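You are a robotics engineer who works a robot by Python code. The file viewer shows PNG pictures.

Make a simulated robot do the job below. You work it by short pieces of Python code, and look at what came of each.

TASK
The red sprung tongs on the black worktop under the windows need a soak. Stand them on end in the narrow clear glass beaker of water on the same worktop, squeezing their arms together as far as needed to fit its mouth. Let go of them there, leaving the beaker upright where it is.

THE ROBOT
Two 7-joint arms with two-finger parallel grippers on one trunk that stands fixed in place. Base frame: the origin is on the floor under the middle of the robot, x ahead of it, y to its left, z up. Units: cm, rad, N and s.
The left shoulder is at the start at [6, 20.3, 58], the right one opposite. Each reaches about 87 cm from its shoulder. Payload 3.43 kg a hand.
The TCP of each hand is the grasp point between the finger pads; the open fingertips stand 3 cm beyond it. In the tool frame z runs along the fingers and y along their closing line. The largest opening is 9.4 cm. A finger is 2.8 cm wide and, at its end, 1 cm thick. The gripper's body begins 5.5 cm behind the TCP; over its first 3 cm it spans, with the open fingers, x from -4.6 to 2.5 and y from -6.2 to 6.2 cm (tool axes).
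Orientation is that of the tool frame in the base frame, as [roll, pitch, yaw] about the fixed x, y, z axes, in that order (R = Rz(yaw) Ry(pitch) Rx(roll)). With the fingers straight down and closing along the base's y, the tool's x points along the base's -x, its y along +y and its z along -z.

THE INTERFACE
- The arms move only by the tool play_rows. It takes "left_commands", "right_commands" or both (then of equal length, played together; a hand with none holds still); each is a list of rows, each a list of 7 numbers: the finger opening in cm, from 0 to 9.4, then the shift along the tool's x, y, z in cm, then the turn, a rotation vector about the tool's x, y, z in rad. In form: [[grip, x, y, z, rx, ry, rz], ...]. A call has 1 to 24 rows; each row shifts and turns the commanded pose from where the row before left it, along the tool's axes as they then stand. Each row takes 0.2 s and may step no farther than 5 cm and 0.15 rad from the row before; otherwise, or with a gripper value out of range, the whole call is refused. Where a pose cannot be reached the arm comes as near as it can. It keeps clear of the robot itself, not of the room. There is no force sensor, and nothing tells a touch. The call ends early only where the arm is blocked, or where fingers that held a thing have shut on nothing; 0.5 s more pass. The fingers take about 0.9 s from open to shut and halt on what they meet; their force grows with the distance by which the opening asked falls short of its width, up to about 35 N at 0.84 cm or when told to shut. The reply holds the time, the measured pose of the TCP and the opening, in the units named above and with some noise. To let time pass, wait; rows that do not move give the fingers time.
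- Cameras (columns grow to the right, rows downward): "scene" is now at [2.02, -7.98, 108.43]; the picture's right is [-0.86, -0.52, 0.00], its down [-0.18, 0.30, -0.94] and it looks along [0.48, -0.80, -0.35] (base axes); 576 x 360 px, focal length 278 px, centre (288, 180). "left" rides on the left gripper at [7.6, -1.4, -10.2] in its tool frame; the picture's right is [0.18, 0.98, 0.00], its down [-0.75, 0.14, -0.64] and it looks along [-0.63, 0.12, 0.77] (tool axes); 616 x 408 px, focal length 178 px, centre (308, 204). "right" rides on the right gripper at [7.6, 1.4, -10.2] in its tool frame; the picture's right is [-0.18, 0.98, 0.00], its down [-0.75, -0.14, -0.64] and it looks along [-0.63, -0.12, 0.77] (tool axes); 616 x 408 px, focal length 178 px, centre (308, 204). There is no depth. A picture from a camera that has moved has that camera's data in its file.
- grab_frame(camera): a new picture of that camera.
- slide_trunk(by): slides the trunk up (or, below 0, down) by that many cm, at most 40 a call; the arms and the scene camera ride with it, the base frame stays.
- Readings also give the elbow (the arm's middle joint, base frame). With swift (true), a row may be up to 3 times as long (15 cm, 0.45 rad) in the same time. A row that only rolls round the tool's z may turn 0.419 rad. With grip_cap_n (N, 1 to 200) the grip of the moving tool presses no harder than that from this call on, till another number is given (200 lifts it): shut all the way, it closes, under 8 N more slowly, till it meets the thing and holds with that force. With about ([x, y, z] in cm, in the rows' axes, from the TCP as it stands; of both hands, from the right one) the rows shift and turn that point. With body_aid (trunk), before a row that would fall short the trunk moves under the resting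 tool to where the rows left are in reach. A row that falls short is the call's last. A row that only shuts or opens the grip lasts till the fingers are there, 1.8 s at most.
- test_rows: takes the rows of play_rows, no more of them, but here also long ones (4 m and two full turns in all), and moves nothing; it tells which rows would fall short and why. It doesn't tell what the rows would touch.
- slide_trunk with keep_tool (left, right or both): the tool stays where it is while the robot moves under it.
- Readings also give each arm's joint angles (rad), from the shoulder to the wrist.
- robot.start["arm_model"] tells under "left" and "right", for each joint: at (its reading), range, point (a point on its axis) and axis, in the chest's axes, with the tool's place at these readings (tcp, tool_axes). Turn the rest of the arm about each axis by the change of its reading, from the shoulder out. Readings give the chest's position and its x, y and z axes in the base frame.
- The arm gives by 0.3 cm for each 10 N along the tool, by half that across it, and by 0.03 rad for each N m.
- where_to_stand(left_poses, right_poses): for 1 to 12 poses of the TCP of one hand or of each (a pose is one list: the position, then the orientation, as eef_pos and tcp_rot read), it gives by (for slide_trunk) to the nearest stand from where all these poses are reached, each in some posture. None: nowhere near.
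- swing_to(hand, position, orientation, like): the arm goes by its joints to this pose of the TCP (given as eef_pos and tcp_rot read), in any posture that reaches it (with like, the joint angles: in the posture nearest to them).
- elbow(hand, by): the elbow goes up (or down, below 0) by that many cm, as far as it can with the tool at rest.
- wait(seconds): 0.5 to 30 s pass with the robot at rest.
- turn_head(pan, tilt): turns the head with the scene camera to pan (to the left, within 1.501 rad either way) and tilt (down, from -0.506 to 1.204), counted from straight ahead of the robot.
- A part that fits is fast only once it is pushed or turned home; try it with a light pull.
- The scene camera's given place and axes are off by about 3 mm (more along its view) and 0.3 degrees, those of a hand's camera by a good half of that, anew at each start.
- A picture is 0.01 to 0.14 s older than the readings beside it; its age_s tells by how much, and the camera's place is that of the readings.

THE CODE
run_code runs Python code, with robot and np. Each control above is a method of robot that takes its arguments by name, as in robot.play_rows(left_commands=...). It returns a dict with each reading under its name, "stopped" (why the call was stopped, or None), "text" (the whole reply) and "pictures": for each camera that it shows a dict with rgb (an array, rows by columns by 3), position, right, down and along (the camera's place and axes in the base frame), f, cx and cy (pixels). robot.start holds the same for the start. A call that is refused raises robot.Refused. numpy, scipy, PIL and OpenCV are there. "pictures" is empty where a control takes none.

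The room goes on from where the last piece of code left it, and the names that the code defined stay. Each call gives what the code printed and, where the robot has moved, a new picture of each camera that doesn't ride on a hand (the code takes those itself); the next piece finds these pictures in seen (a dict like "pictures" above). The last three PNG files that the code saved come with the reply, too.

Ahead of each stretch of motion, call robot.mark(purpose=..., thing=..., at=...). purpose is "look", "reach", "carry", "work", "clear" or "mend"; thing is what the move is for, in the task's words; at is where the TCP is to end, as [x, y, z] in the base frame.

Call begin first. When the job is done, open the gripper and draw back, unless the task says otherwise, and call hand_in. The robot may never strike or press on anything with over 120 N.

Request:
begin()

```text
The code runs in /workdir/runs/start0.
clock: 0.0
left_eef_pos: [42.54, 20.27, 85.61]
left_tcp_rot: [3.141, -0.001, -3.14]
left_width: 9.39
left_joint angles: [-0.387, 0.204, 0.054, 1.08, -0.358, 1.988, 0.316]
left_elbow: [15.72, 27.58, 90.26]
right_eef_pos: [42.36, -20.34, 85.74]
right_tcp_rot: [3.14, -0.002, -3.14]
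right_width: 9.4
right_joint angles: [-0.157, 0.215, 0.367, 1.077, -0.421, 2.011, 0.37]
right_elbow: [16.05, -28.89, 90.02]
trunk travel left (down, up): [-13.5, 11.5]
chest position: [0.07, -0.02, 57.9]
chest axes: [[1.0, 0.0, -0.002], [0.0, 1.0, 0.0001], [0.002, -0.0001, 1.0]]
head pan, tilt: [-1.028, 0.356]
at 0 s; pictures: scene
```

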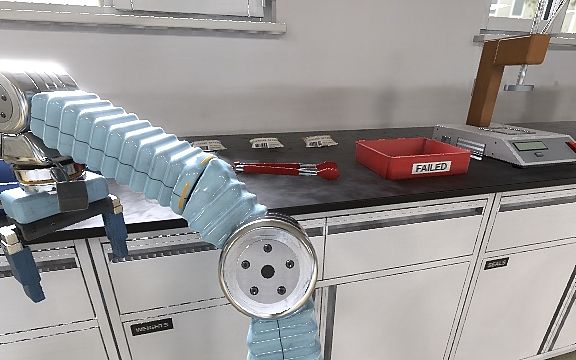

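```python
from PIL import Image
import json
print(robot.start.keys())
print(robot.start['text'])
print(json.dumps(robot.start['arm_model'],default=lambda o:o.tolist()))
def save(p,name,scale=2):
    im=Image.fromarray(p['rgb']); im=im.resize((im.width*scale,im.height*scale),Image.LANCZOS); im.save(name)
P={}
for c in ['scene','left','right']:
    r=robot.grab_frame(camera=c)
    p=r['pictures'][c]; P[c]=p
    print({k:v for k,v in p.items() if k!='rgb'})
    save(p,c+'0.png')
```

```text
dict_keys(['stopped', 'text', 'clock', 'left_eef_pos', 'left_tcp_rot', 'left_width', 'left_joint angles', 'left_elbow', 'right_eef_pos', 'right_tcp_rot', 'right_width', 'right_joint angles', 'right_elbow', 'trunk travel left (down, up)', 'chest position', 'chest axes', 'head pan, tilt', 'pictures', 'arm_model'])
clock: 0.0
left_eef_pos: [42.54, 20.27, 85.61]
left_tcp_rot: [3.141, -0.001, -3.14]
left_width: 9.39
left_joint angles: [-0.387, 0.204, 0.054, 1.08, -0.358, 1.988, 0.316]
left_elbow: [15.72, 27.58, 90.26]
right_eef_pos: [42.36, -20.34, 85.74]
right_tcp_rot: [3.14, -0.002, -3.14]
right_width: 9.4
right_joint angles: [-0.157, 0.215, 0.367, 1.077, -0.421, 2.011, 0.37]
right_elbow: [16.05, -28.89, 90.02]
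trunk travel left (down, up): [-13.5, 11.5]
chest position: [0.07, -0.02, 57.9]
chest axes: [[1.0, 0.0, -0.002], [0.0, 1.0, 0.0001], [0.002, -0.0001, 1.0]]
head pan, tilt: [-1.028, 0.356]
{"left": {"at": [-0.38799, 0.20385, 0.05376, 1.08018, -0.35832, 1.98706, 0.31625], "range": [[-2.25147, 2.25147], [-1.46608, 2.05949], [-2.56563, 2.56563], [0.03491, 2.56563], [-2.86234, 2.86234], [-2.00713, 2.00713], [-3.00197, 3.00197]], "point": [[5.91, 14.73, -15.09], [5.88, 20.29, 0.12], [7.79, 23.0, 9.86], [15.48, 27.65, 32.44], [23.36, 26.41, 39.69], [42.06, 20.29, 48.46], [42.08, 20.29, 41.46]], "axis": [[-0.0019, 0.343, 0.9394], [0.3789, 0.8696, -0.3167], [-0.1855, -0.2639, -0.9465], [0.427, 0.8459, -0.3196], [-0.868, 0.2844, -0.407], [0.311, 0.9504, 0.0008], [-0.003, 0.0001, 1.0]], "slides": [false, false, false, false, false, false, false], "tcp": [42.12, 20.29, 27.96], "tool_axes": [[-1.0, 0.0001, -0.003], [0.0001, 1.0, -0.0001], [0.003, -0.0001, -1.0]]}, "right": {"at": [-0.15708, 0.21485, 0.36634, 1.07617, -0.4201, 2.0101, 0.36966], "range": [[-2.25147, 2.25147], [-1.46608, 2.05949], [-2.56563, 2.56563], [0.03491, 2.56563], [-2.86234, 2.86234], [-2.00713, 2.00713], [-3.00197, 3.00197]], "point": [[5.91, -14.73, -15.09], [5.88, -20.28, 0.12], [8.03, -23.4, 9.69], [16.13, -28.75, 31.97], [23.88, -27.34, 39.32], [42.04, -20.31, 48.55], [42.06, -20.3, 41.55]], "axis": [[0.0019, 0.3428, -0.9394], [-0.1572, 0.9278, 0.3383], [0.2087, -0.3036, 0.9297], [-0.4925, 0.7886, 0.3681], [0.8427, 0.3264, 0.4281], [-0.361, 0.9326, -0.0005], [0.003, 0.0006, -1.0]], "slides": [false, false, false, false, false, false, false], "tcp": [42.1, -20.29, 28.05], "tool_axes": [[-1.0, 0.0003, -0.003], [0.0003, 1.0, 0.0006], [0.003, 0.0006, -1.0]]}}
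{'position': array([  2.02,  -7.98, 108.43]), 'right': array([-0.8562, -0.5167,  0.0017]), 'down': array([-0.1823,  0.2991, -0.9366]), 'along': array([ 0.4834, -0.8022, -0.3503]), 'f': 278.1, 'cx': 288.0, 'cy': 180.0, 'age_s': 0.04}
{'position': array([34.76, 18.89, 95.86]), 'right': array([-1.843e-01,  9.828e-01, -7.000e-04]), 'down': array([0.7535, 0.1417, 0.642 ]), 'along': array([ 0.6311,  0.1178, -0.7667]), 'f': 178.0, 'cx': 308.0, 'cy': 204.0, 'age_s': 0.051}
{'position': array([ 34.75, -18.72,  96.06]), 'right': array([0.1853, 0.9827, 0.0024]), 'down': array([ 0.7532, -0.1436,  0.642 ]), 'along': array([ 0.6312, -0.1171, -0.7667]), 'f': 178.0, 'cx': 308.0, 'cy': 204.0, 'age_s': 0.053}
at 0 s; pictures: scene0.png, left0.png, right0.png
```

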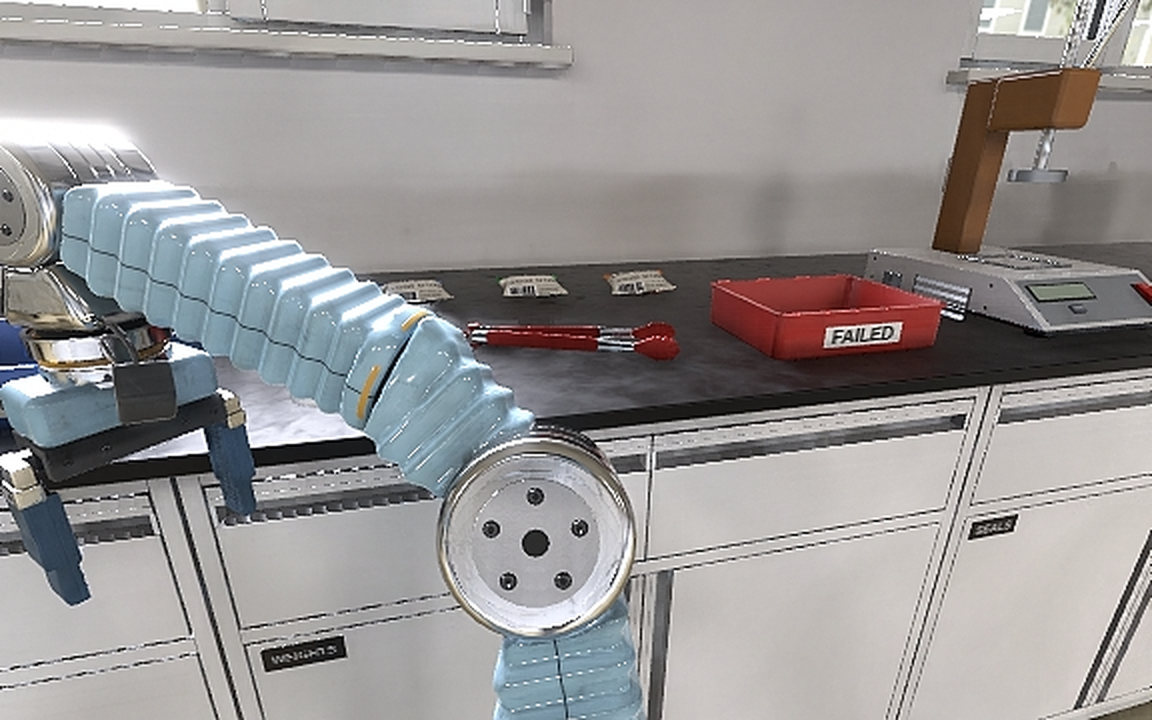

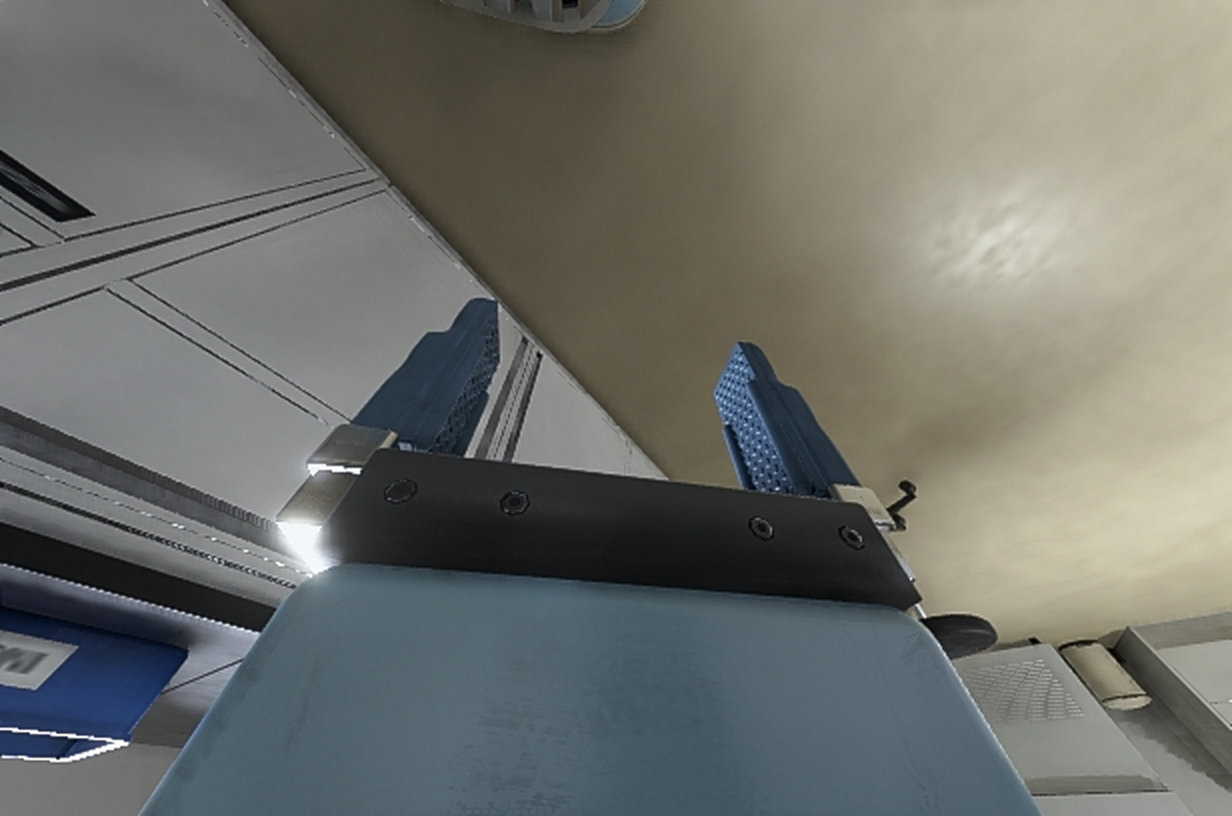

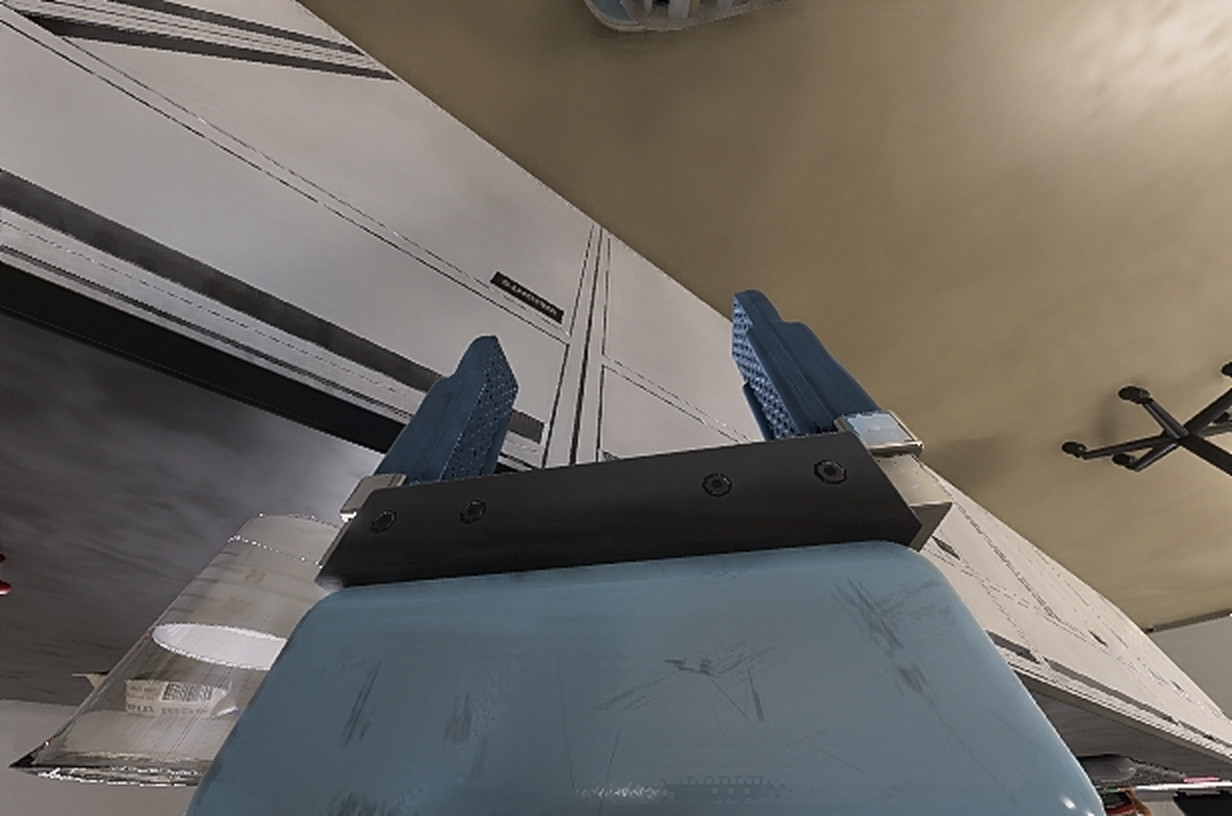

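```python
from scipy.spatial.transform import Rotation as Rot
from PIL import ImageDraw
def ray(p,u,v):
    d=np.array(p['along'])+np.array(p['right'])*(u-p['cx'])/p['f']+np.array(p['down'])*(v-p['cy'])/p['f']
    return d/np.linalg.norm(d)
def onz(p,u,v,z):
    d=ray(p,u,v); o=np.array(p['position']); return o+d*(z-o[2])/d[2]
def proj(p,X):
    q=np.asarray(X,float)-np.array(p['position'])
    z=q@np.array(p['along'])
    return np.stack([p['cx']+p['f']*(q@np.array(p['right']))/z,p['cy']+p['f']*(q@np.array(p['down']))/z],-1)
def tri(obs):
    A=np.zeros((3,3));b=np.zeros(3)
    for p,u,v in obs:
        d=ray(p,u,v);M=np.eye(3)-np.outer(d,d);A+=M;b+=M@np.array(p['position'])
    X=np.linalg.solve(A,b)
    return X,[np.round(proj(p,X)-[u,v],1) for p,u,v in obs]
def crop(p,box,name,s=6,grid=10,pts=None,lines=None,gain=1.0):
    x0,y0,x1,y1=box
    a=p['rgb']
    if gain!=1.0: a=(255*(a/255.)**(1/gain)).astype(np.uint8)
    im=Image.fromarray(a).crop(box).resize(((x1-x0)*s,(y1-y0)*s),Image.BICUBIC)
    d=ImageDraw.Draw(im)
    if grid:
        for x in range((x0//grid+1)*grid,x1,grid):
            d.line([((x-x0)*s,0),((x-x0)*s,6)],fill=(255,255,0)); d.text(((x-x0)*s-8,8),str(x),fill=(255,255,0))
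        for y in range((y0//grid+1)*grid,y1,grid):
            d.line([(0,(y-y0)*s),(6,(y-y0)*s)],fill=(255,255,0)); d.text((8,(y-y0)*s-5),str(y),fill=(255,255,0))
    if pts is not None:
        for u,v in pts:
            X,Y=(u-x0)*s,(v-y0)*s; d.ellipse([X-2,Y-2,X+2,Y+2],outline=(0,255,0))
    if lines is not None:
        for L in lines:
            d.line([((u-x0)*s,(v-y0)*s) for u,v in L],fill=(0,255,0))
    im.save(name)
crop(P['scene'],(220,140,360,200),'a.png',s=9)
crop(P['right'],(0,220,200,408),'b.png',s=5)
crop(P['scene'],(0,190,200,360),'c.png',s=5)
```

```text
at 0 s; pictures: a.png, b.png, c.png
```

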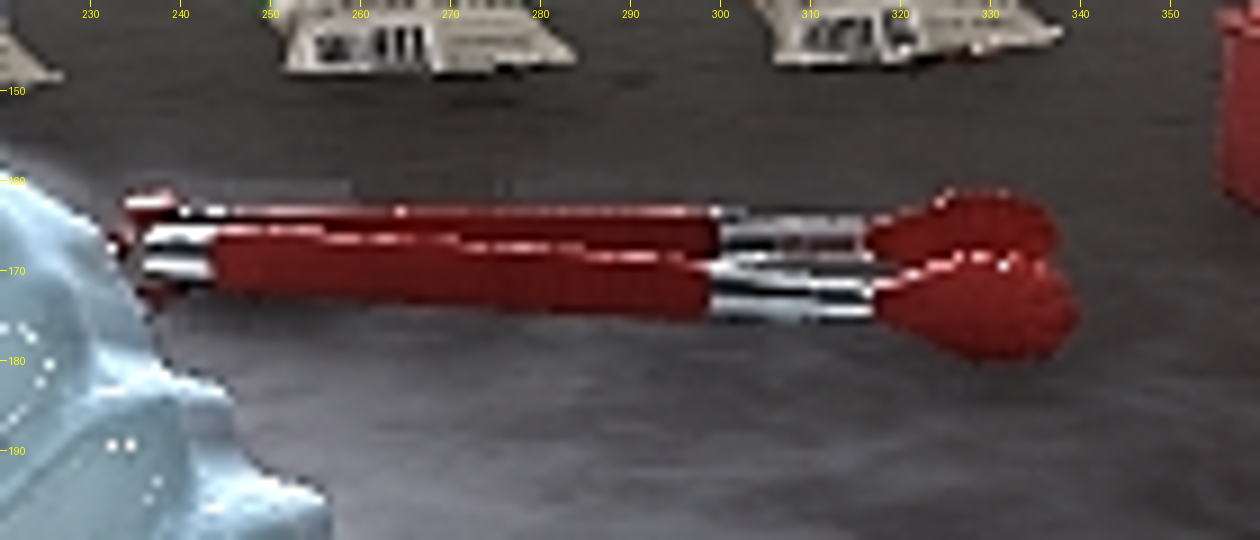

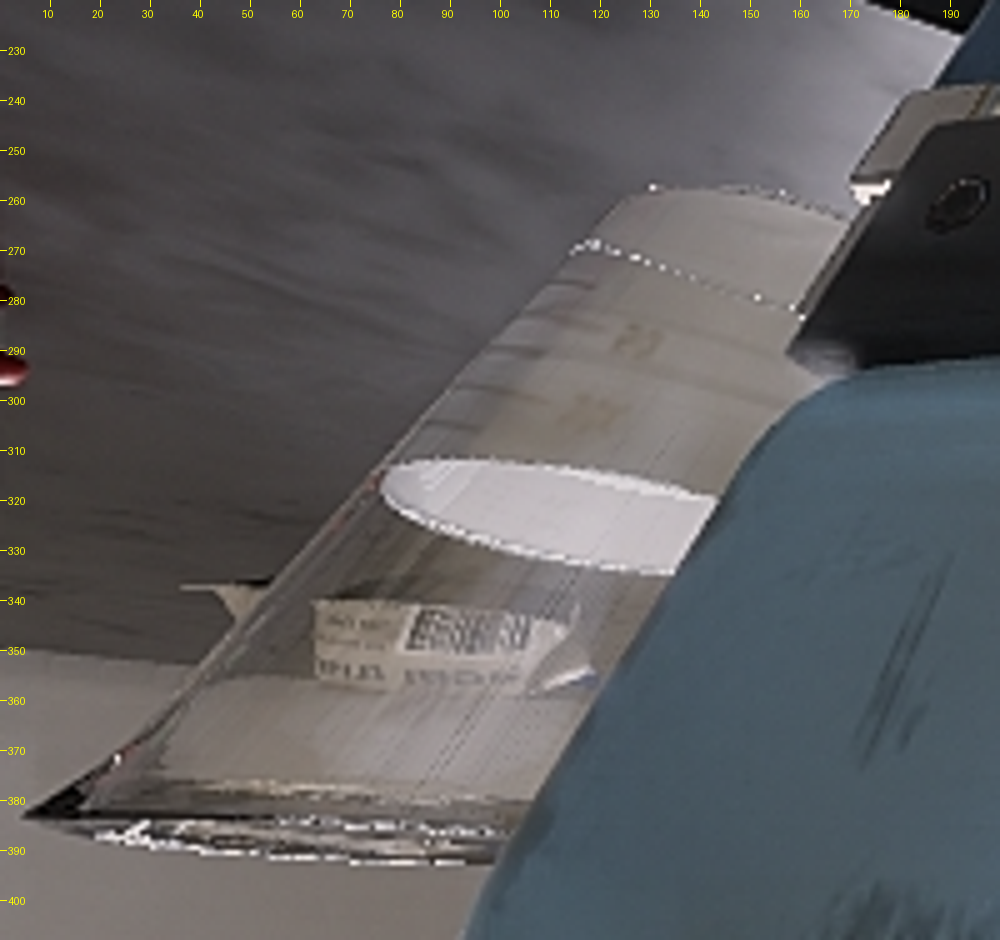

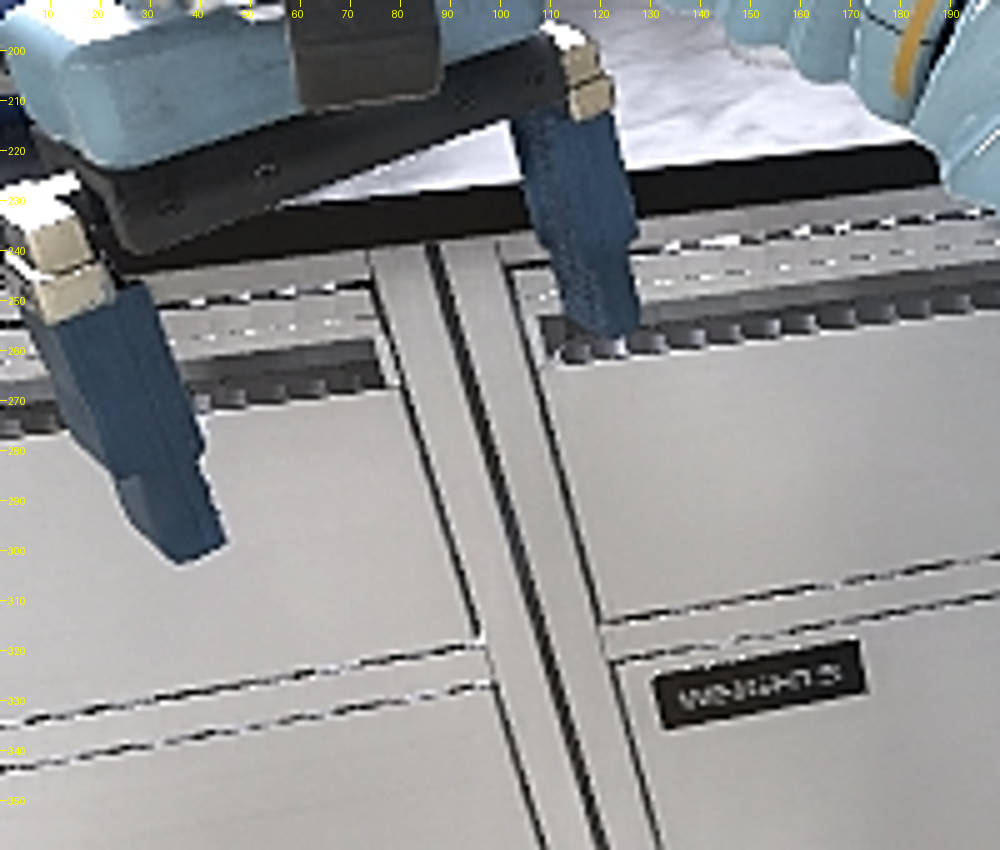

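```python
crop(P['right'],(0,100,320,260),'b.png',s=4)
crop(P['scene'],(260,160,576,240),'c.png',s=4)
crop(P['left'],(0,240,200,400),'a.png',s=5)
S=P['scene'];R_=P['right']
print(tri([(S,130.5,325),(R_,245,140.5)]), tri([(S,173.5,328.5),(R_,282,155.5)]))
# edge planes
def plane(p,a,b):
    n=np.cross(ray(p,*a),ray(p,*b)); n/=np.linalg.norm(n); return n,n@p['position']
n1,d1=plane(S,(60,231),(180,218)); n2,d2=plane(R_,(0,155),(192,227))
dr=np.cross(n1,n2);dr/=np.linalg.norm(dr);print(dr)
for x in [20,40,60]:
    print(np.linalg.solve(np.array([n1,n2,[1,0,0]]),[d1,d2,x]))
```

```text
(array([ 41.96825733, -26.45760796,  70.94937783]), [array([ 12. , -13.8]), array([17.4, -5.4])]) (array([ 49.88765972, -31.45313563,  55.60304204]), [array([-18.6,   6.6]), array([-15.5,  -5.4])])
[-0.76449544 -0.64309727  0.04441426]
[ 20.         -51.20737061  86.77824421]
[ 40.         -34.38327349  85.61632065]
[ 60.         -17.55917637  84.45439709]
at 0 s; pictures: b.png, c.png, a.png
```

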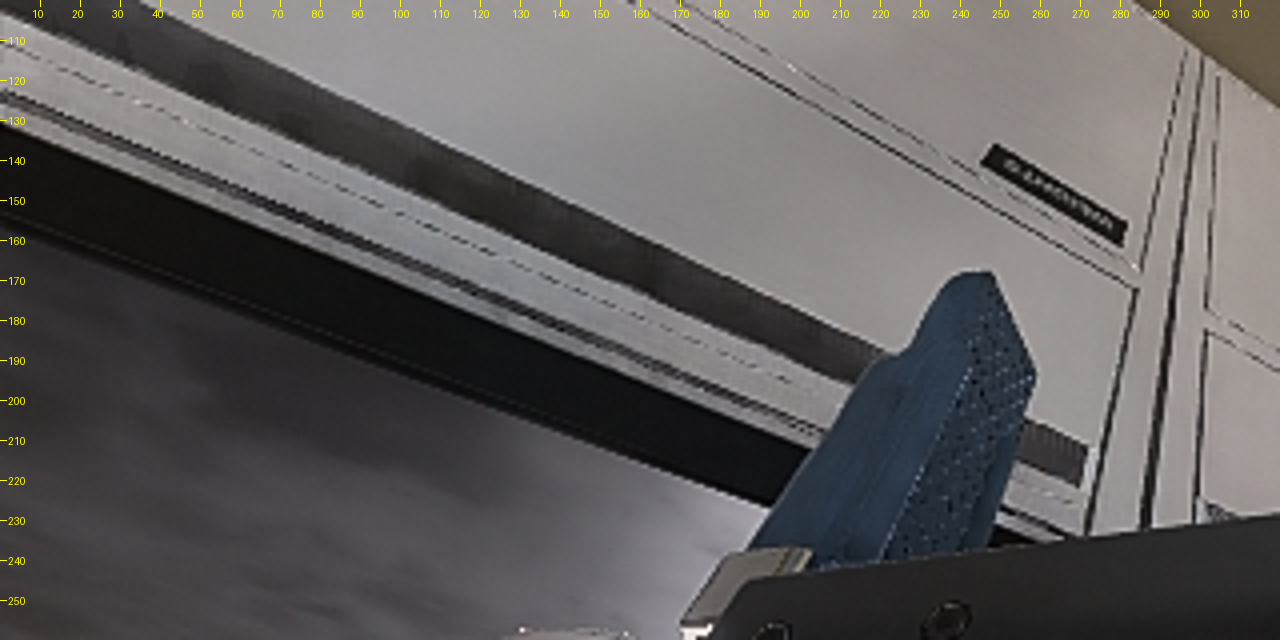

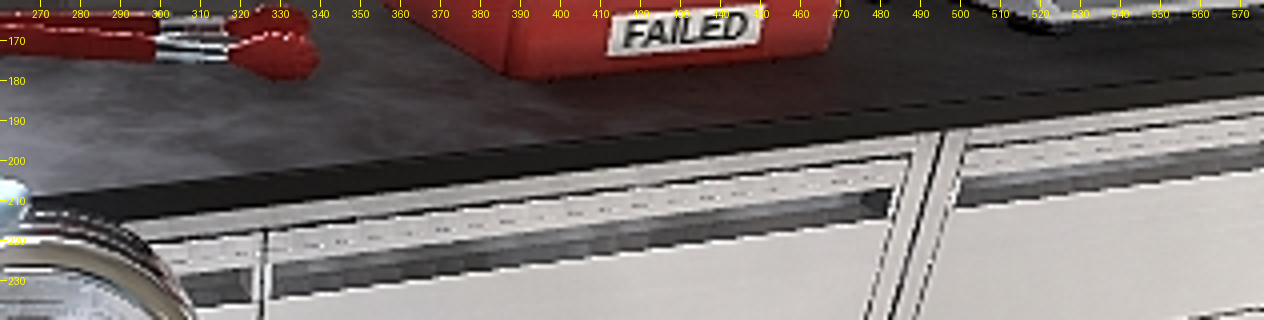

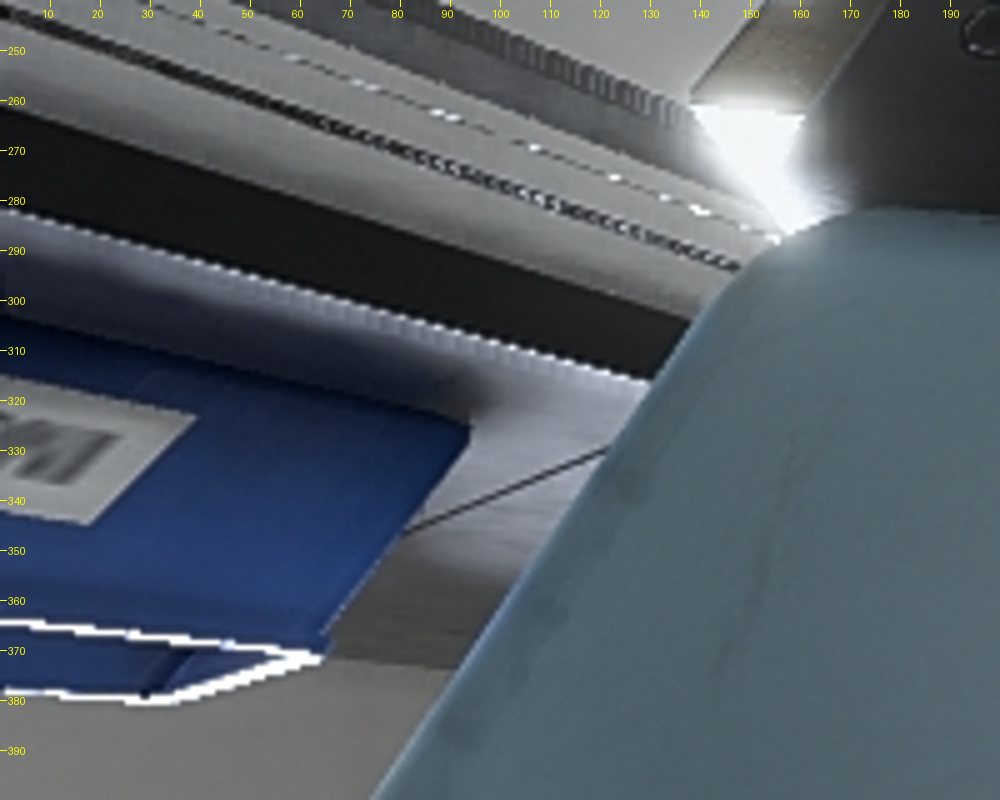

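```python
for a,b in [((130.5,325),(281,161.5)),((132.5,336),(282,155.5)),((172,318),(245,140.5)),((173.5,328.5),(248.5,135.5))]:
    print(tri([(S,*a),(R_,*b)]))
from scipy.optimize import least_squares
L_=P['left']
obs=[(S,60,231),(S,180,218),(S,270,209),(S,400,195.5),(S,570,177.5),(R_,0,156),(R_,192,227),(L_,0,281.5),(L_,130,316)]
for z in [80,82,84,85,86,88]:
    X=np.array([onz(p,u,v,z) for p,u,v in obs])
    c=X.mean(0);u_,s_,vt=np.linalg.svd(X[:,:2]-c[:2]); print(z,s_,vt[0],np.round((X[:,:2]-c[:2])@vt[1],2),c[:2]@vt[1])
```

```text
(array([ 50.42788503, -27.44828076,  61.90707291]), [array([-0.7,  0.4]), array([-0.6, -0. ])])
(array([ 50.39522217, -27.41271089,  59.11313471]), [array([-0.,  0.]), array([-0., -0.])])
(array([ 44.98438224, -33.03468351,  61.69608111]), [array([-0.2,  0.2]), array([-0.2,  0. ])])
(array([ 44.97769372, -32.9906612 ,  58.92708453]), [array([ 0., -0.]), array([ 0.1, -0. ])])
80 [135.17126598  13.75216046] [-0.75278805 -0.65826298] [-3.95 -2.41 -1.43  0.54  4.16 -4.75 -5.67  7.78  5.73] 65.70426513264742
82 [127.46695001   8.77947501] [-0.74042038 -0.67214407] [-2.53 -1.48 -0.91  0.34  2.71 -3.08 -3.61  5.    3.56] 60.99433600753369
84 [119.89017448   3.86480551] [-0.72577741 -0.68792961] [-1.16 -0.6  -0.43  0.11  1.23 -1.36 -1.53  2.31  1.42] 56.289365383191175
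85 [116.15931011   1.46335089] [-0.71739561 -0.69666602] [-0.49 -0.17 -0.2  -0.03  0.47 -0.47 -0.48  1.01  0.37] 53.939201993860806
86 [112.47324405   1.10762157] [-0.70816433 -0.70604765] [-0.16 -0.24 -0.    0.17  0.3  -0.43 -0.57  0.26  0.67] -51.59089975767392
88 [105.25999679   5.81687109] [-0.68659159 -0.72704332] [-1.41 -1.   -0.37  0.52  1.89 -2.31 -2.68  2.68  2.68] -46.9011096138636
at 0 s; pictures: none, as the robot has not moved
```

```python
ZT=85.6
for n,(u,v,z) in dict(hinge=(237,168,ZT+1.5),redstart=(243.5,168.5,ZT+1.5),near_redend=(299,172,ZT+1.7),far_redend=(300,166,ZT+1.7),neartip=(339.5,174,ZT+1.8),fartip=(337.5,166.5,ZT+1.8),nearbottom=(331,180,ZT),
   trayc=(387,180,ZT),trayl=(356,161,ZT),trayr=(467,173,ZT),bag=(267,148,ZT),wall=(300,131,ZT)).items():
    print(n,np.round(onz(S,u,v,z),1))
for u,v in [(124,260),(131,257.5),(150,257.5),(168,263),(117,269),(135,274),(160,283)]:
    print(np.round(onz(R_,u,v,ZT),1))
print(onz(R_,2,294,ZT+2.5), onz(R_,2,279,ZT+.3))
print(onz(S,150,202,ZT))
print('blue',onz(L_,94,326,ZT),onz(L_,0,303,ZT),onz(S,5,225,ZT))
def circ(c,r,z,n=60):
    t=np.linspace(0,2*np.pi,n);return np.stack([c[0]+r*np.cos(t),c[1]+r*np.sin(t),np.full(n,z)],1)
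```

```text
hinge [ 46.6 -57.5  87.1]
redstart [ 45.  -58.   87.1]
near_redend [ 31.7 -62.3  87.3]
far_redend [ 33.8 -66.5  87.3]
neartip [ 23.  -65.6  87.4]
fartip [ 25.5 -70.7  87.4]
nearbottom [ 24.9 -65.5  85.6]
trayc [ 13.7 -72.4  85.6]
trayl [ 24.9 -83.8  85.6]
trayr [ -2.4 -88.1  85.6]
bag [ 55.6 -83.   85.6]
wall [  61.  -116.1   85.6]
[ 47.2 -40.4  85.6]
[ 47.  -39.4  85.6]
[ 47.3 -37.5  85.6]
[ 48.6 -36.4  85.6]
[ 48.6 -42.7  85.6]
[ 49.9 -41.6  85.6]
[ 52.3 -40.3  85.6]
[ 47.12086643 -52.2402518   88.1       ] [ 47.54361182 -56.63247403  85.9       ]
[ 50.00860991 -36.01252058  85.6       ]
blue [ 77.8711123  -11.54805189  85.6       ] [ 69.15288219 -18.8912691   85.6       ] [ 62.09750304 -18.31630753  85.6       ]
at 0 s; pictures: none, as the robot has not moved
```

```python
pts=np.array([onz(R_,u,v,ZT)[:2] for u,v in [(124,260),(131,257.5),(150,257.5),(168,263)]])
wat=[(76,317),(82,312.8),(95,311.8),(115,313),(143,319),(134,335),(115,333),(95,328),(82,322)]
for zw in [90,91,92,93]:
    W=np.array([onz(R_,u,v,zw)[:2] for u,v in wat])
    r=least_squares(lambda q:np.linalg.norm(W-q[:2],axis=1)-q[2],[50,-40,3]);print(zw,r.x,np.round(r.fun,2))
c=(50.3,-39.3)
crop(R_,(0,220,200,408),'b.png',s=5,lines=[proj(R_,circ(c,3.5,ZT)),proj(R_,circ(c,3.3,91.6)),proj(R_,circ(c,3.5,97.6))])
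crop(S,(100,120,240,230),'a.png',s=7,lines=[proj(S,circ(c,3.5,ZT)),proj(S,circ(c,3.5,97.6))])
```

```text
90 [ 52.08406164 -41.30119579   3.61920486] [ 0.04  0.04 -0.01  0.03 -0.03 -0.05  0.11 -0.   -0.12]
91 [ 49.22365543 -37.57492587   3.02197634] [ 0.03  0.03 -0.01  0.02 -0.02 -0.04  0.09 -0.   -0.1 ]
92 [ 46.36324922 -33.84865592   2.42474781] [ 0.02  0.03 -0.01  0.02 -0.02 -0.03  0.07 -0.   -0.08]
93 [ 43.50284301 -30.122386     1.82751929] [ 0.02  0.02 -0.    0.01 -0.01 -0.03  0.06 -0.   -0.06]
at 0 s; pictures: b.png, a.png
```

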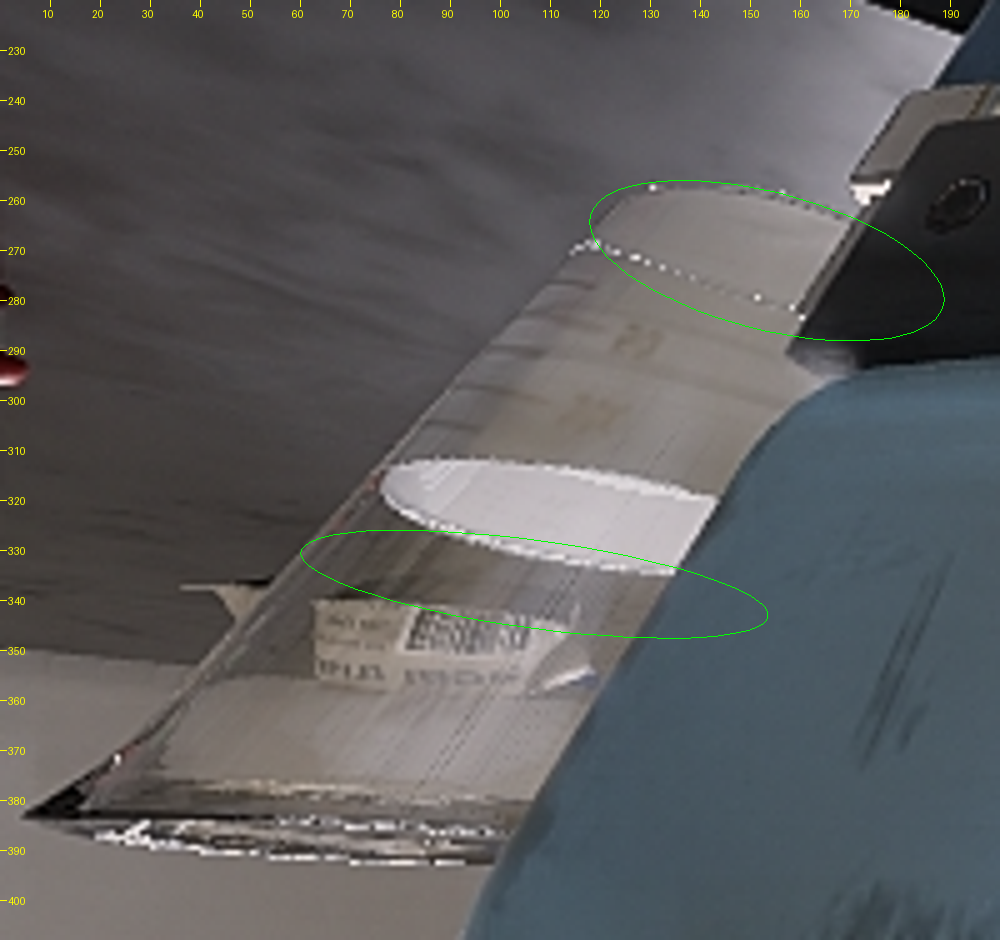

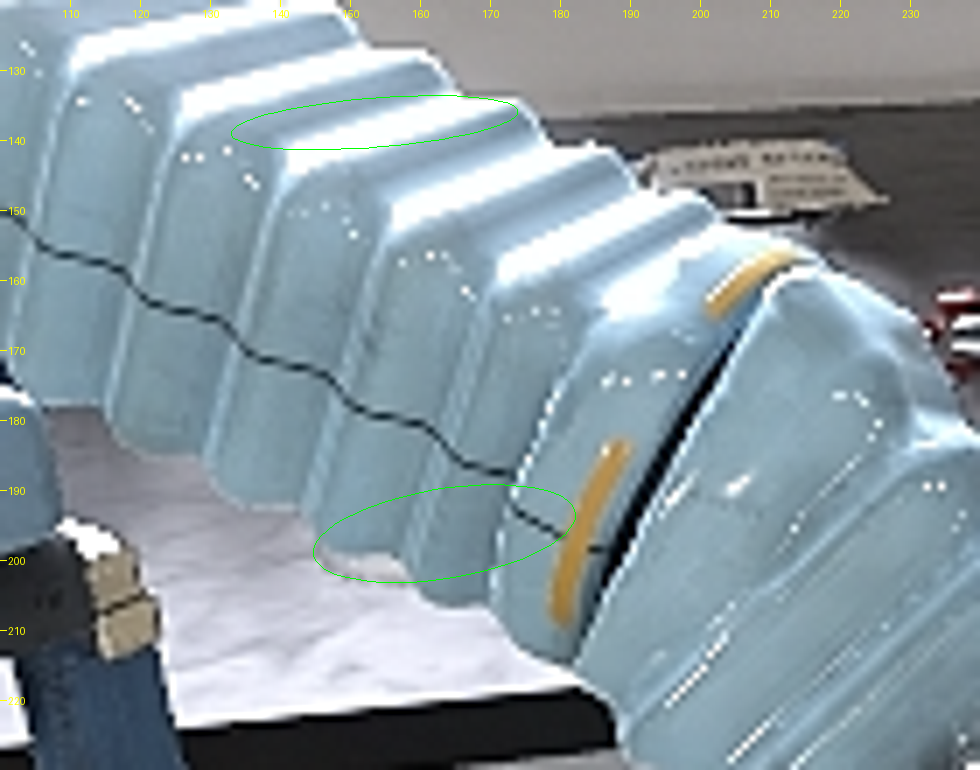

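```python
def Rof(rpy): return Rot.from_euler('xyz',rpy).as_matrix()
def rpy(R): return Rot.from_matrix(R).as_euler('xyz')
t=np.array([-0.904,-0.428,0]);t/=np.linalg.norm(t)
Z=np.array([0,0,1.])
def Rgrasp(t,a):
    z=-Z*np.cos(a)+t*np.sin(a); x=t*np.cos(a)+Z*np.sin(a); return np.stack([x,np.cross(z,x),z],1)
def Rplace(yaw,a):
    h=np.array([np.cos(yaw),np.sin(yaw),0]); z=h*np.cos(a)-Z*np.sin(a); x=-Z*np.cos(a)-h*np.sin(a); return np.stack([x,np.cross(z,x),z],1)
for a in [-15,0,15,30]:
    a=np.radians(a)
    g=[36,-62.5,88.8]+list(rpy(Rgrasp(t,a))); g2=[36,-62.5,94]+list(rpy(Rgrasp(t,a)))
    print(np.degrees(a),robot.where_to_stand(right_poses=[g])['text'],'|',robot.where_to_stand(right_poses=[g,g2])['text'])
    for yaw in [-45,-20,0,25]:
        Rp=Rplace(np.radians(yaw),a)
        print('   ',yaw,robot.where_to_stand(right_poses=[[50.3,-39.2,99]+list(rpy(Rp)),[50.3,-39.2,111]+list(rpy(Rp))])['text'])
```

```text
-14.999999999999998 by: None | by: None
    -45 by: 10.0
    -20 by: 10.0
    0 by: 10.0
    25 by: 10.0
0.0 by: None | by: None
solution.py:74: UserWarning: Gimbal lock detected. Setting third angle to zero since it is not possible to uniquely determine all angles.
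    -45 by: 10.0
    -20 by: 10.0
    0 by: 10.0
    25 by: 10.0
14.999999999999998 by: None | by: None
    -45 by: 10.0
    -20 by: 10.0
    0 by: 10.0
    25 by: 10.0
29.999999999999996 by: None | by: None
    -45 by: 10.0
    -20 by: 10.0
    0 by: 10.0
    25 by: None
at 0 s; pictures: scene
```

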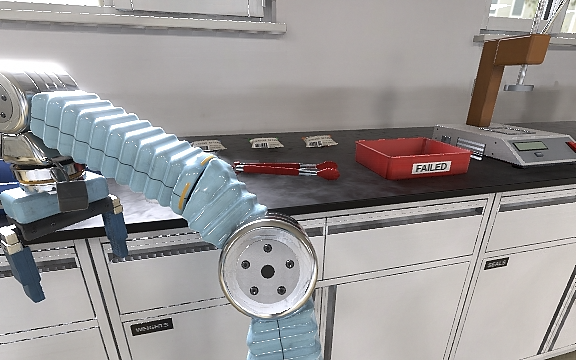

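```python
import warnings; warnings.filterwarnings('ignore')
AM=robot.start['arm_model']['right']
Q0=np.array(AM['at']);RNG=np.array(AM['range']);PT=np.array(AM['point']);AX=np.array(AM['axis']);AX/=np.linalg.norm(AX,axis=1)[:,None]
TCP0=np.array(AM['tcp']);RT0=Rot.from_matrix(np.array(AM['tool_axes']).T).as_matrix()
CH0=np.array(robot.start['chest position']);CA=np.array(robot.start['chest axes']).T
def rodr(a,th):
    K=np.array([[0,-a[2],a[1]],[a[2],0,-a[0]],[-a[1],a[0],0]]);return np.eye(3)+np.sin(th)*K+(1-np.cos(th))*K@K
def fk(q,dz=0,full=False):
    R=CA.copy();p=CH0+[0,0,dz];J=[]
    for i in range(7):
        J.append(R@PT[i]+p)
        Ri=rodr(AX[i],q[i]-Q0[i]); p=p+R@(PT[i]-Ri@PT[i]); R=R@Ri
    if full: return R@TCP0+p,R@RT0,np.array(J)
    return R@TCP0+p,R@RT0
print(fk(np.array(robot.start['right_joint angles']),0,True))
def ik(pos,Rt,dz,q0=None,w=0.02):
    q0=Q0 if q0 is None else q0
    q0=np.clip(q0,RNG[:,0]+1e-3,RNG[:,1]-1e-3)
    def f(q):
        p,R=fk(q,dz);return np.r_[p-pos,30*Rot.from_matrix(Rt.T@R).as_rotvec(),w*(q-q0)]
    r=least_squares(f,q0,bounds=(RNG[:,0],RNG[:,1]));return r.x,np.linalg.norm(r.fun[:3]),np.linalg.norm(r.fun[3:6])/30
for q4 in [0.035,0.2,0.4,0.6]:
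    q=Q0.copy();q[3]=q4;J=fk(q,0,True)[2];print(q4,np.linalg.norm(J[5]-J[1]))
for a in [-60,-45,-30,-15,0,15,30,45]:
  for lean in [0,10,20]:
    Rg=rodr(t,np.radians(lean))@Rgrasp(t,np.radians(a))
    q,e1,e2=ik(np.array([36,-62.5,88.8]),Rg,11.5);print(a,lean,np.round(Rg[:,2],2),np.round(q,2),round(e1,2),round(e2,3))
```

```text
(array([ 42.2087969 , -20.31056516,  85.84454845]), array([[-1.00000198e+00,  1.28573458e-04, -1.65590258e-04],
       [ 1.28885341e-04,  9.99999767e-01, -6.77380464e-04],
       [ 1.65503126e-04, -6.77403146e-04, -1.00000176e+00]]), array([[  5.94982   , -14.748491  ,  42.796707  ],
       [  5.95024003, -20.30001206,  58.00621198],
       [  8.12089762, -23.42079737,  67.57131173],
       [ 16.26785601, -28.77080039,  89.83423398],
       [ 24.03584009, -27.35243457,  97.16364147],
       [ 42.21369665, -20.30438742, 106.34468559],
       [ 42.21153392, -20.30332647,  99.34463626]]))
0.035 66.12585000559845
0.2 66.40828784532731
0.4 66.14599763843681
0.6 65.2238427611828
-60 0 [ 0.78  0.37 -0.5 ] [-1.34 -1.03 -0.79  1.14 -0.84  1.57 -0.71] 0.0 0.0
-60 10 [ 0.82  0.29 -0.49] [-1.28 -1.05 -0.78  1.24 -0.87  1.47 -0.82] 0.0 0.0
-60 20 [ 0.86  0.22 -0.47] [-1.23 -1.07 -0.76  1.34 -0.92  1.37 -0.92] 0.0 0.0
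-45 0 [ 0.64  0.3  -0.71] [-1.41 -0.88 -0.9   1.   -0.91  1.75 -0.74] 0.0 0.0
-45 10 [ 0.69  0.19 -0.7 ] [-1.28 -0.87 -0.89  1.16 -0.9   1.58 -0.82] 0.0 0.0
-45 20 [ 0.74  0.08 -0.66] [-1.17 -0.88 -0.87  1.31 -0.92  1.41 -0.9 ] 0.0 0.0
-30 0 [ 0.45  0.21 -0.87] [ 1.02  0.22  0.06  0.86  0.31  1.69 -1.4 ] 0.0 0.0
-30 10 [ 0.52  0.08 -0.85] [ 0.8   0.09 -0.2   1.08  0.34  1.46 -1.53] 0.0 0.0
-30 20 [ 0.58 -0.05 -0.81] [ 0.54 -0.02 -0.42  1.27  0.3   1.23 -1.61] 0.0 0.0
-15 0 [ 0.23  0.11 -0.97] [ 0.95  0.29  0.19  0.72 -0.05  1.81 -1.28] 0.0 0.0
-15 10 [ 0.31 -0.04 -0.95] [ 0.75  0.13 -0.09  1.   -0.01  1.52 -1.36] 0.0 0.0
-15 20 [ 0.38 -0.19 -0.91] [ 0.5   0.   -0.3   1.22 -0.07  1.27 -1.36] 0.0 0.0
0 0 [ 0.  0. -1.] [ 0.82  0.38  0.23  0.58 -0.4   1.95 -1.25] 0.0 0.0
0 10 [ 0.07 -0.16 -0.98] [ 0.69  0.19  0.01  0.92 -0.34  1.64 -1.22] 0.0 0.0
0 20 [ 0.15 -0.31 -0.94] [ 0.51  0.05 -0.15  1.16 -0.41  1.38 -1.16] 0.0 0.0
15 0 [-0.23 -0.11 -0.97] [ 0.39  0.5  -0.66  0.48 -0.18  2.01 -1.44] 0.0 0.0
15 10 [-0.16 -0.26 -0.95] [ 0.6   0.27  0.06  0.86 -0.64  1.77 -1.15] 0.0 0.0
15 20 [-0.09 -0.41 -0.91] [ 0.49  0.14 -0.05  1.11 -0.69  1.54 -1.03] 0.0 0.0
30 0 [-0.45 -0.21 -0.87] [ 0.21  0.66 -1.25  0.48 -0.01  2.01 -1.6 ] 0.05 0.001
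30 10 [-0.39 -0.35 -0.85] [ 0.5   0.35  0.03  0.82 -0.89  1.89 -1.13] 0.0 0.0
30 20 [-0.33 -0.48 -0.81] [ 0.44  0.23 -0.02  1.06 -0.93  1.71 -0.95] 0.0 0.0
45 0 [-0.64 -0.3  -0.71] [ 0.21  0.64 -0.86  0.54 -0.56  2.01 -1.52] 0.0 0.0
45 10 [-0.59 -0.41 -0.7 ] [ 0.42  0.43 -0.06  0.81 -1.09  1.98 -1.14] 0.0 0.0
45 20 [-0.54 -0.52 -0.66] [ 0.38  0.34 -0.06  1.01 -1.13  1.85 -0.93] 0.0 0.0
at 0 s; pictures: none, as the robot has not moved
```

```python
robot.mark(purpose="reach",thing="red sprung tongs",at=[42.4,-20.3,97.2])
r=robot.slide_trunk(by=11.5);print(r['text'])
def grab(c): return robot.grab_frame(camera=c)['pictures'][c]
S1=grab('scene');R1=grab('right');print(S1['position'],R1['position'])
save(R1,'a.png');crop(S1,(210,170,360,240),'b.png',s=8)
```

```text
clock: 1.9
left_eef_pos: [42.5, 20.25, 96.96]
left_tcp_rot: [3.141, -0.001, -3.14]
left_width: 9.39
left_joint angles: [-0.38, 0.202, 0.063, 1.086, -0.36, 1.984, 0.319]
left_elbow: [15.61, 27.84, 101.63]
right_eef_pos: [42.44, -20.25, 97.05]
right_tcp_rot: [3.138, -0.002, -3.14]
right_width: 9.4
right_joint angles: [-0.154, 0.213, 0.368, 1.08, -0.419, 2.007, 0.37]
right_elbow: [16.13, -28.55, 101.26]
trunk travel left (down, up): [-25.0, 0.0]
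chest position: [0.14, -0.14, 69.46]
chest axes: [[1.0, 0.0, -0.0021], [0.0, 1.0, 0.0001], [0.0021, -0.0001, 1.0]]
head pan, tilt: [-1.028, 0.356]
[  2.06  -7.98 119.93] [ 34.91 -18.83 107.32]
at 2 s; pictures: scene, a.png, b.png
```

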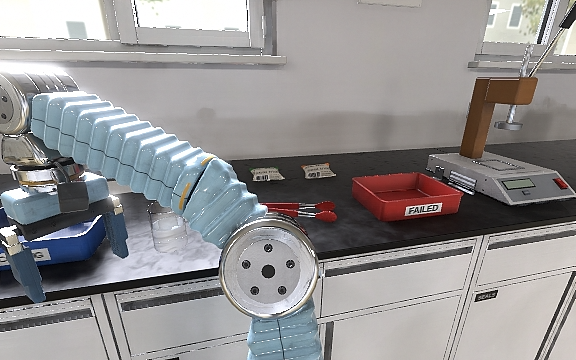

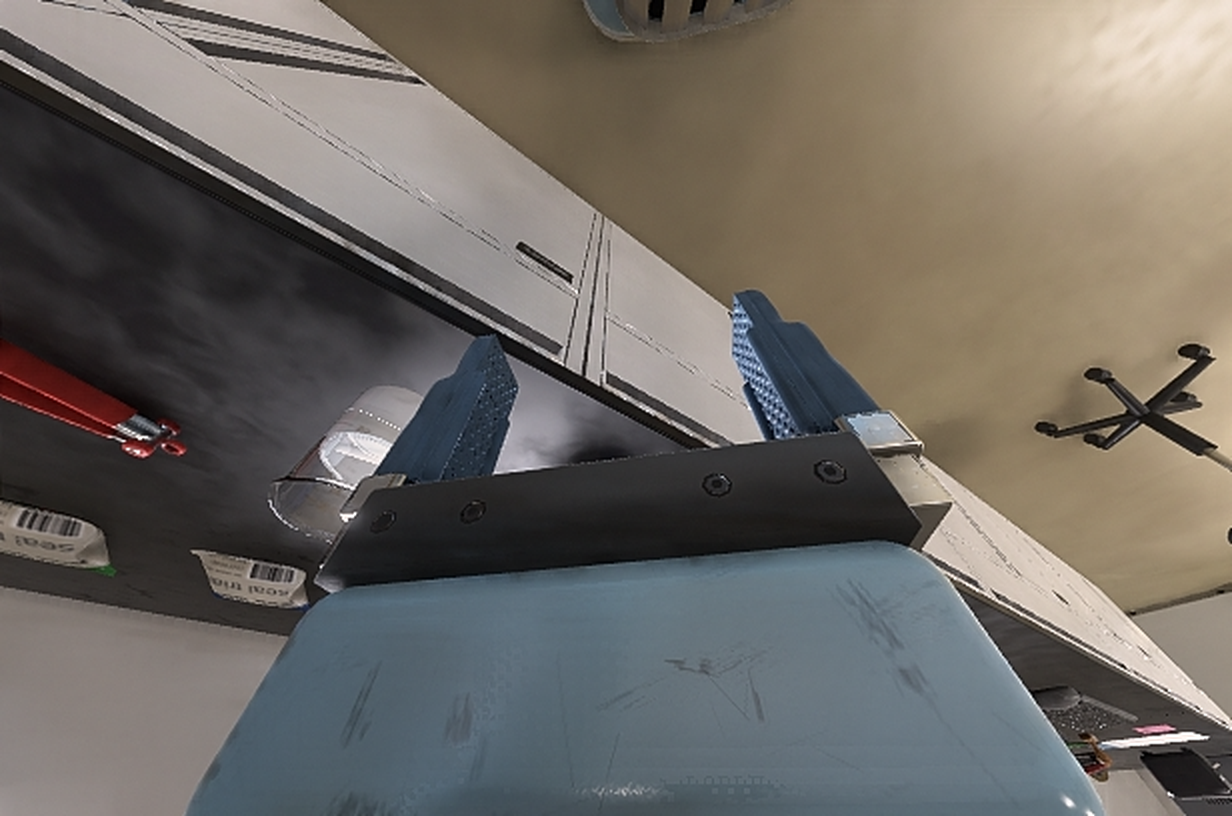

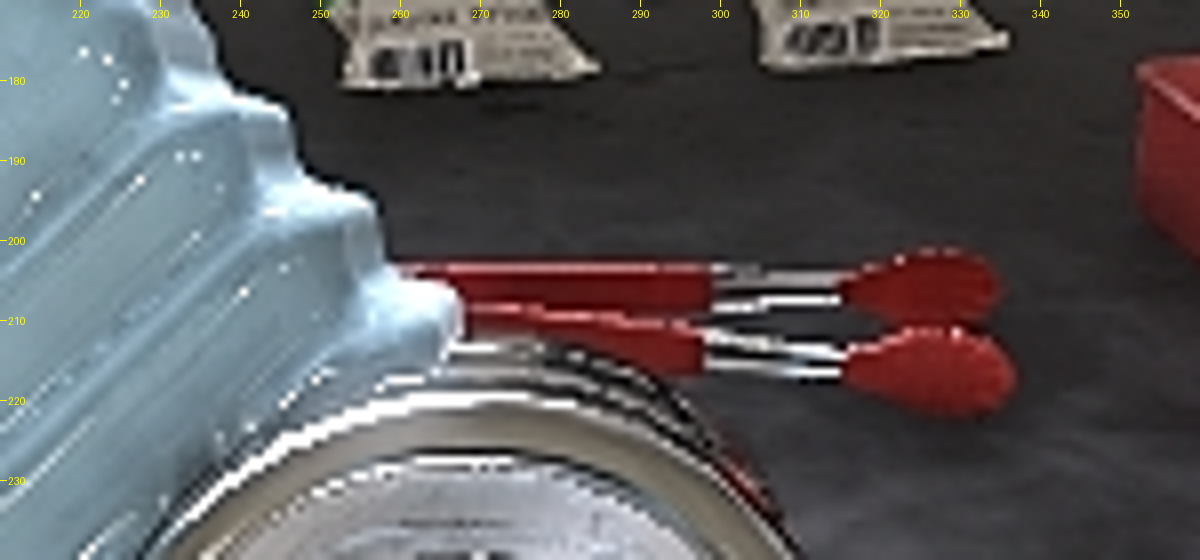

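```python
for n,a,b in [('neartip',(339.7,174.2),(337.2,217)),('fartip',(337.7,166.5),(335.2,206)),('nearredend',(299,172.3),(298,213.8)),('farredend',(300,166),(299,206)),('nearneck',(317,173.6),(315.3,215.3)),('farneck',(316,166.5),(315,205.7))]:
    print(n,tri([(S,*a),(S1,*b)]))
c=(50.3,-39.3)
crop(S1,(125,180,215,265),'a.png',s=11,lines=[proj(S1,circ(c,3.3,ZT)),proj(S1,circ(c,3.5,94.6))])
crop(R1,(120,180,230,280),'b.png',s=9,lines=[proj(R1,circ(c,3.3,ZT)),proj(R1,circ(c,3.5,94.6))])
crop(R1,(0,160,110,245),'c.png',s=10)
```

```text
neartip (array([ 23.82930714, -68.25480404,  86.41556031]), [array([0.2, 0. ]), array([-0.2, -0. ])])
fartip (array([ 26.86681241, -74.57322342,  86.12208198]), [array([0., 0.]), array([-0., -0.])])
nearredend (array([ 33.41200332, -65.2376876 ,  86.07224819]), [array([-0.2,  0. ]), array([0.2, 0. ])])
farredend (array([ 35.01809904, -68.6610839 ,  86.5147265 ]), [array([-0.2,  0. ]), array([0.2, 0. ])])
nearneck (array([ 29.31281705, -67.06458678,  85.9307729 ]), [array([-0.1,  0. ]), array([0.1, 0. ])])
farneck (array([ 31.96437355, -72.17496305,  85.92602225]), [array([0.2, 0. ]), array([-0.2, -0. ])])
at 2 s; pictures: a.png, b.png, c.png
```

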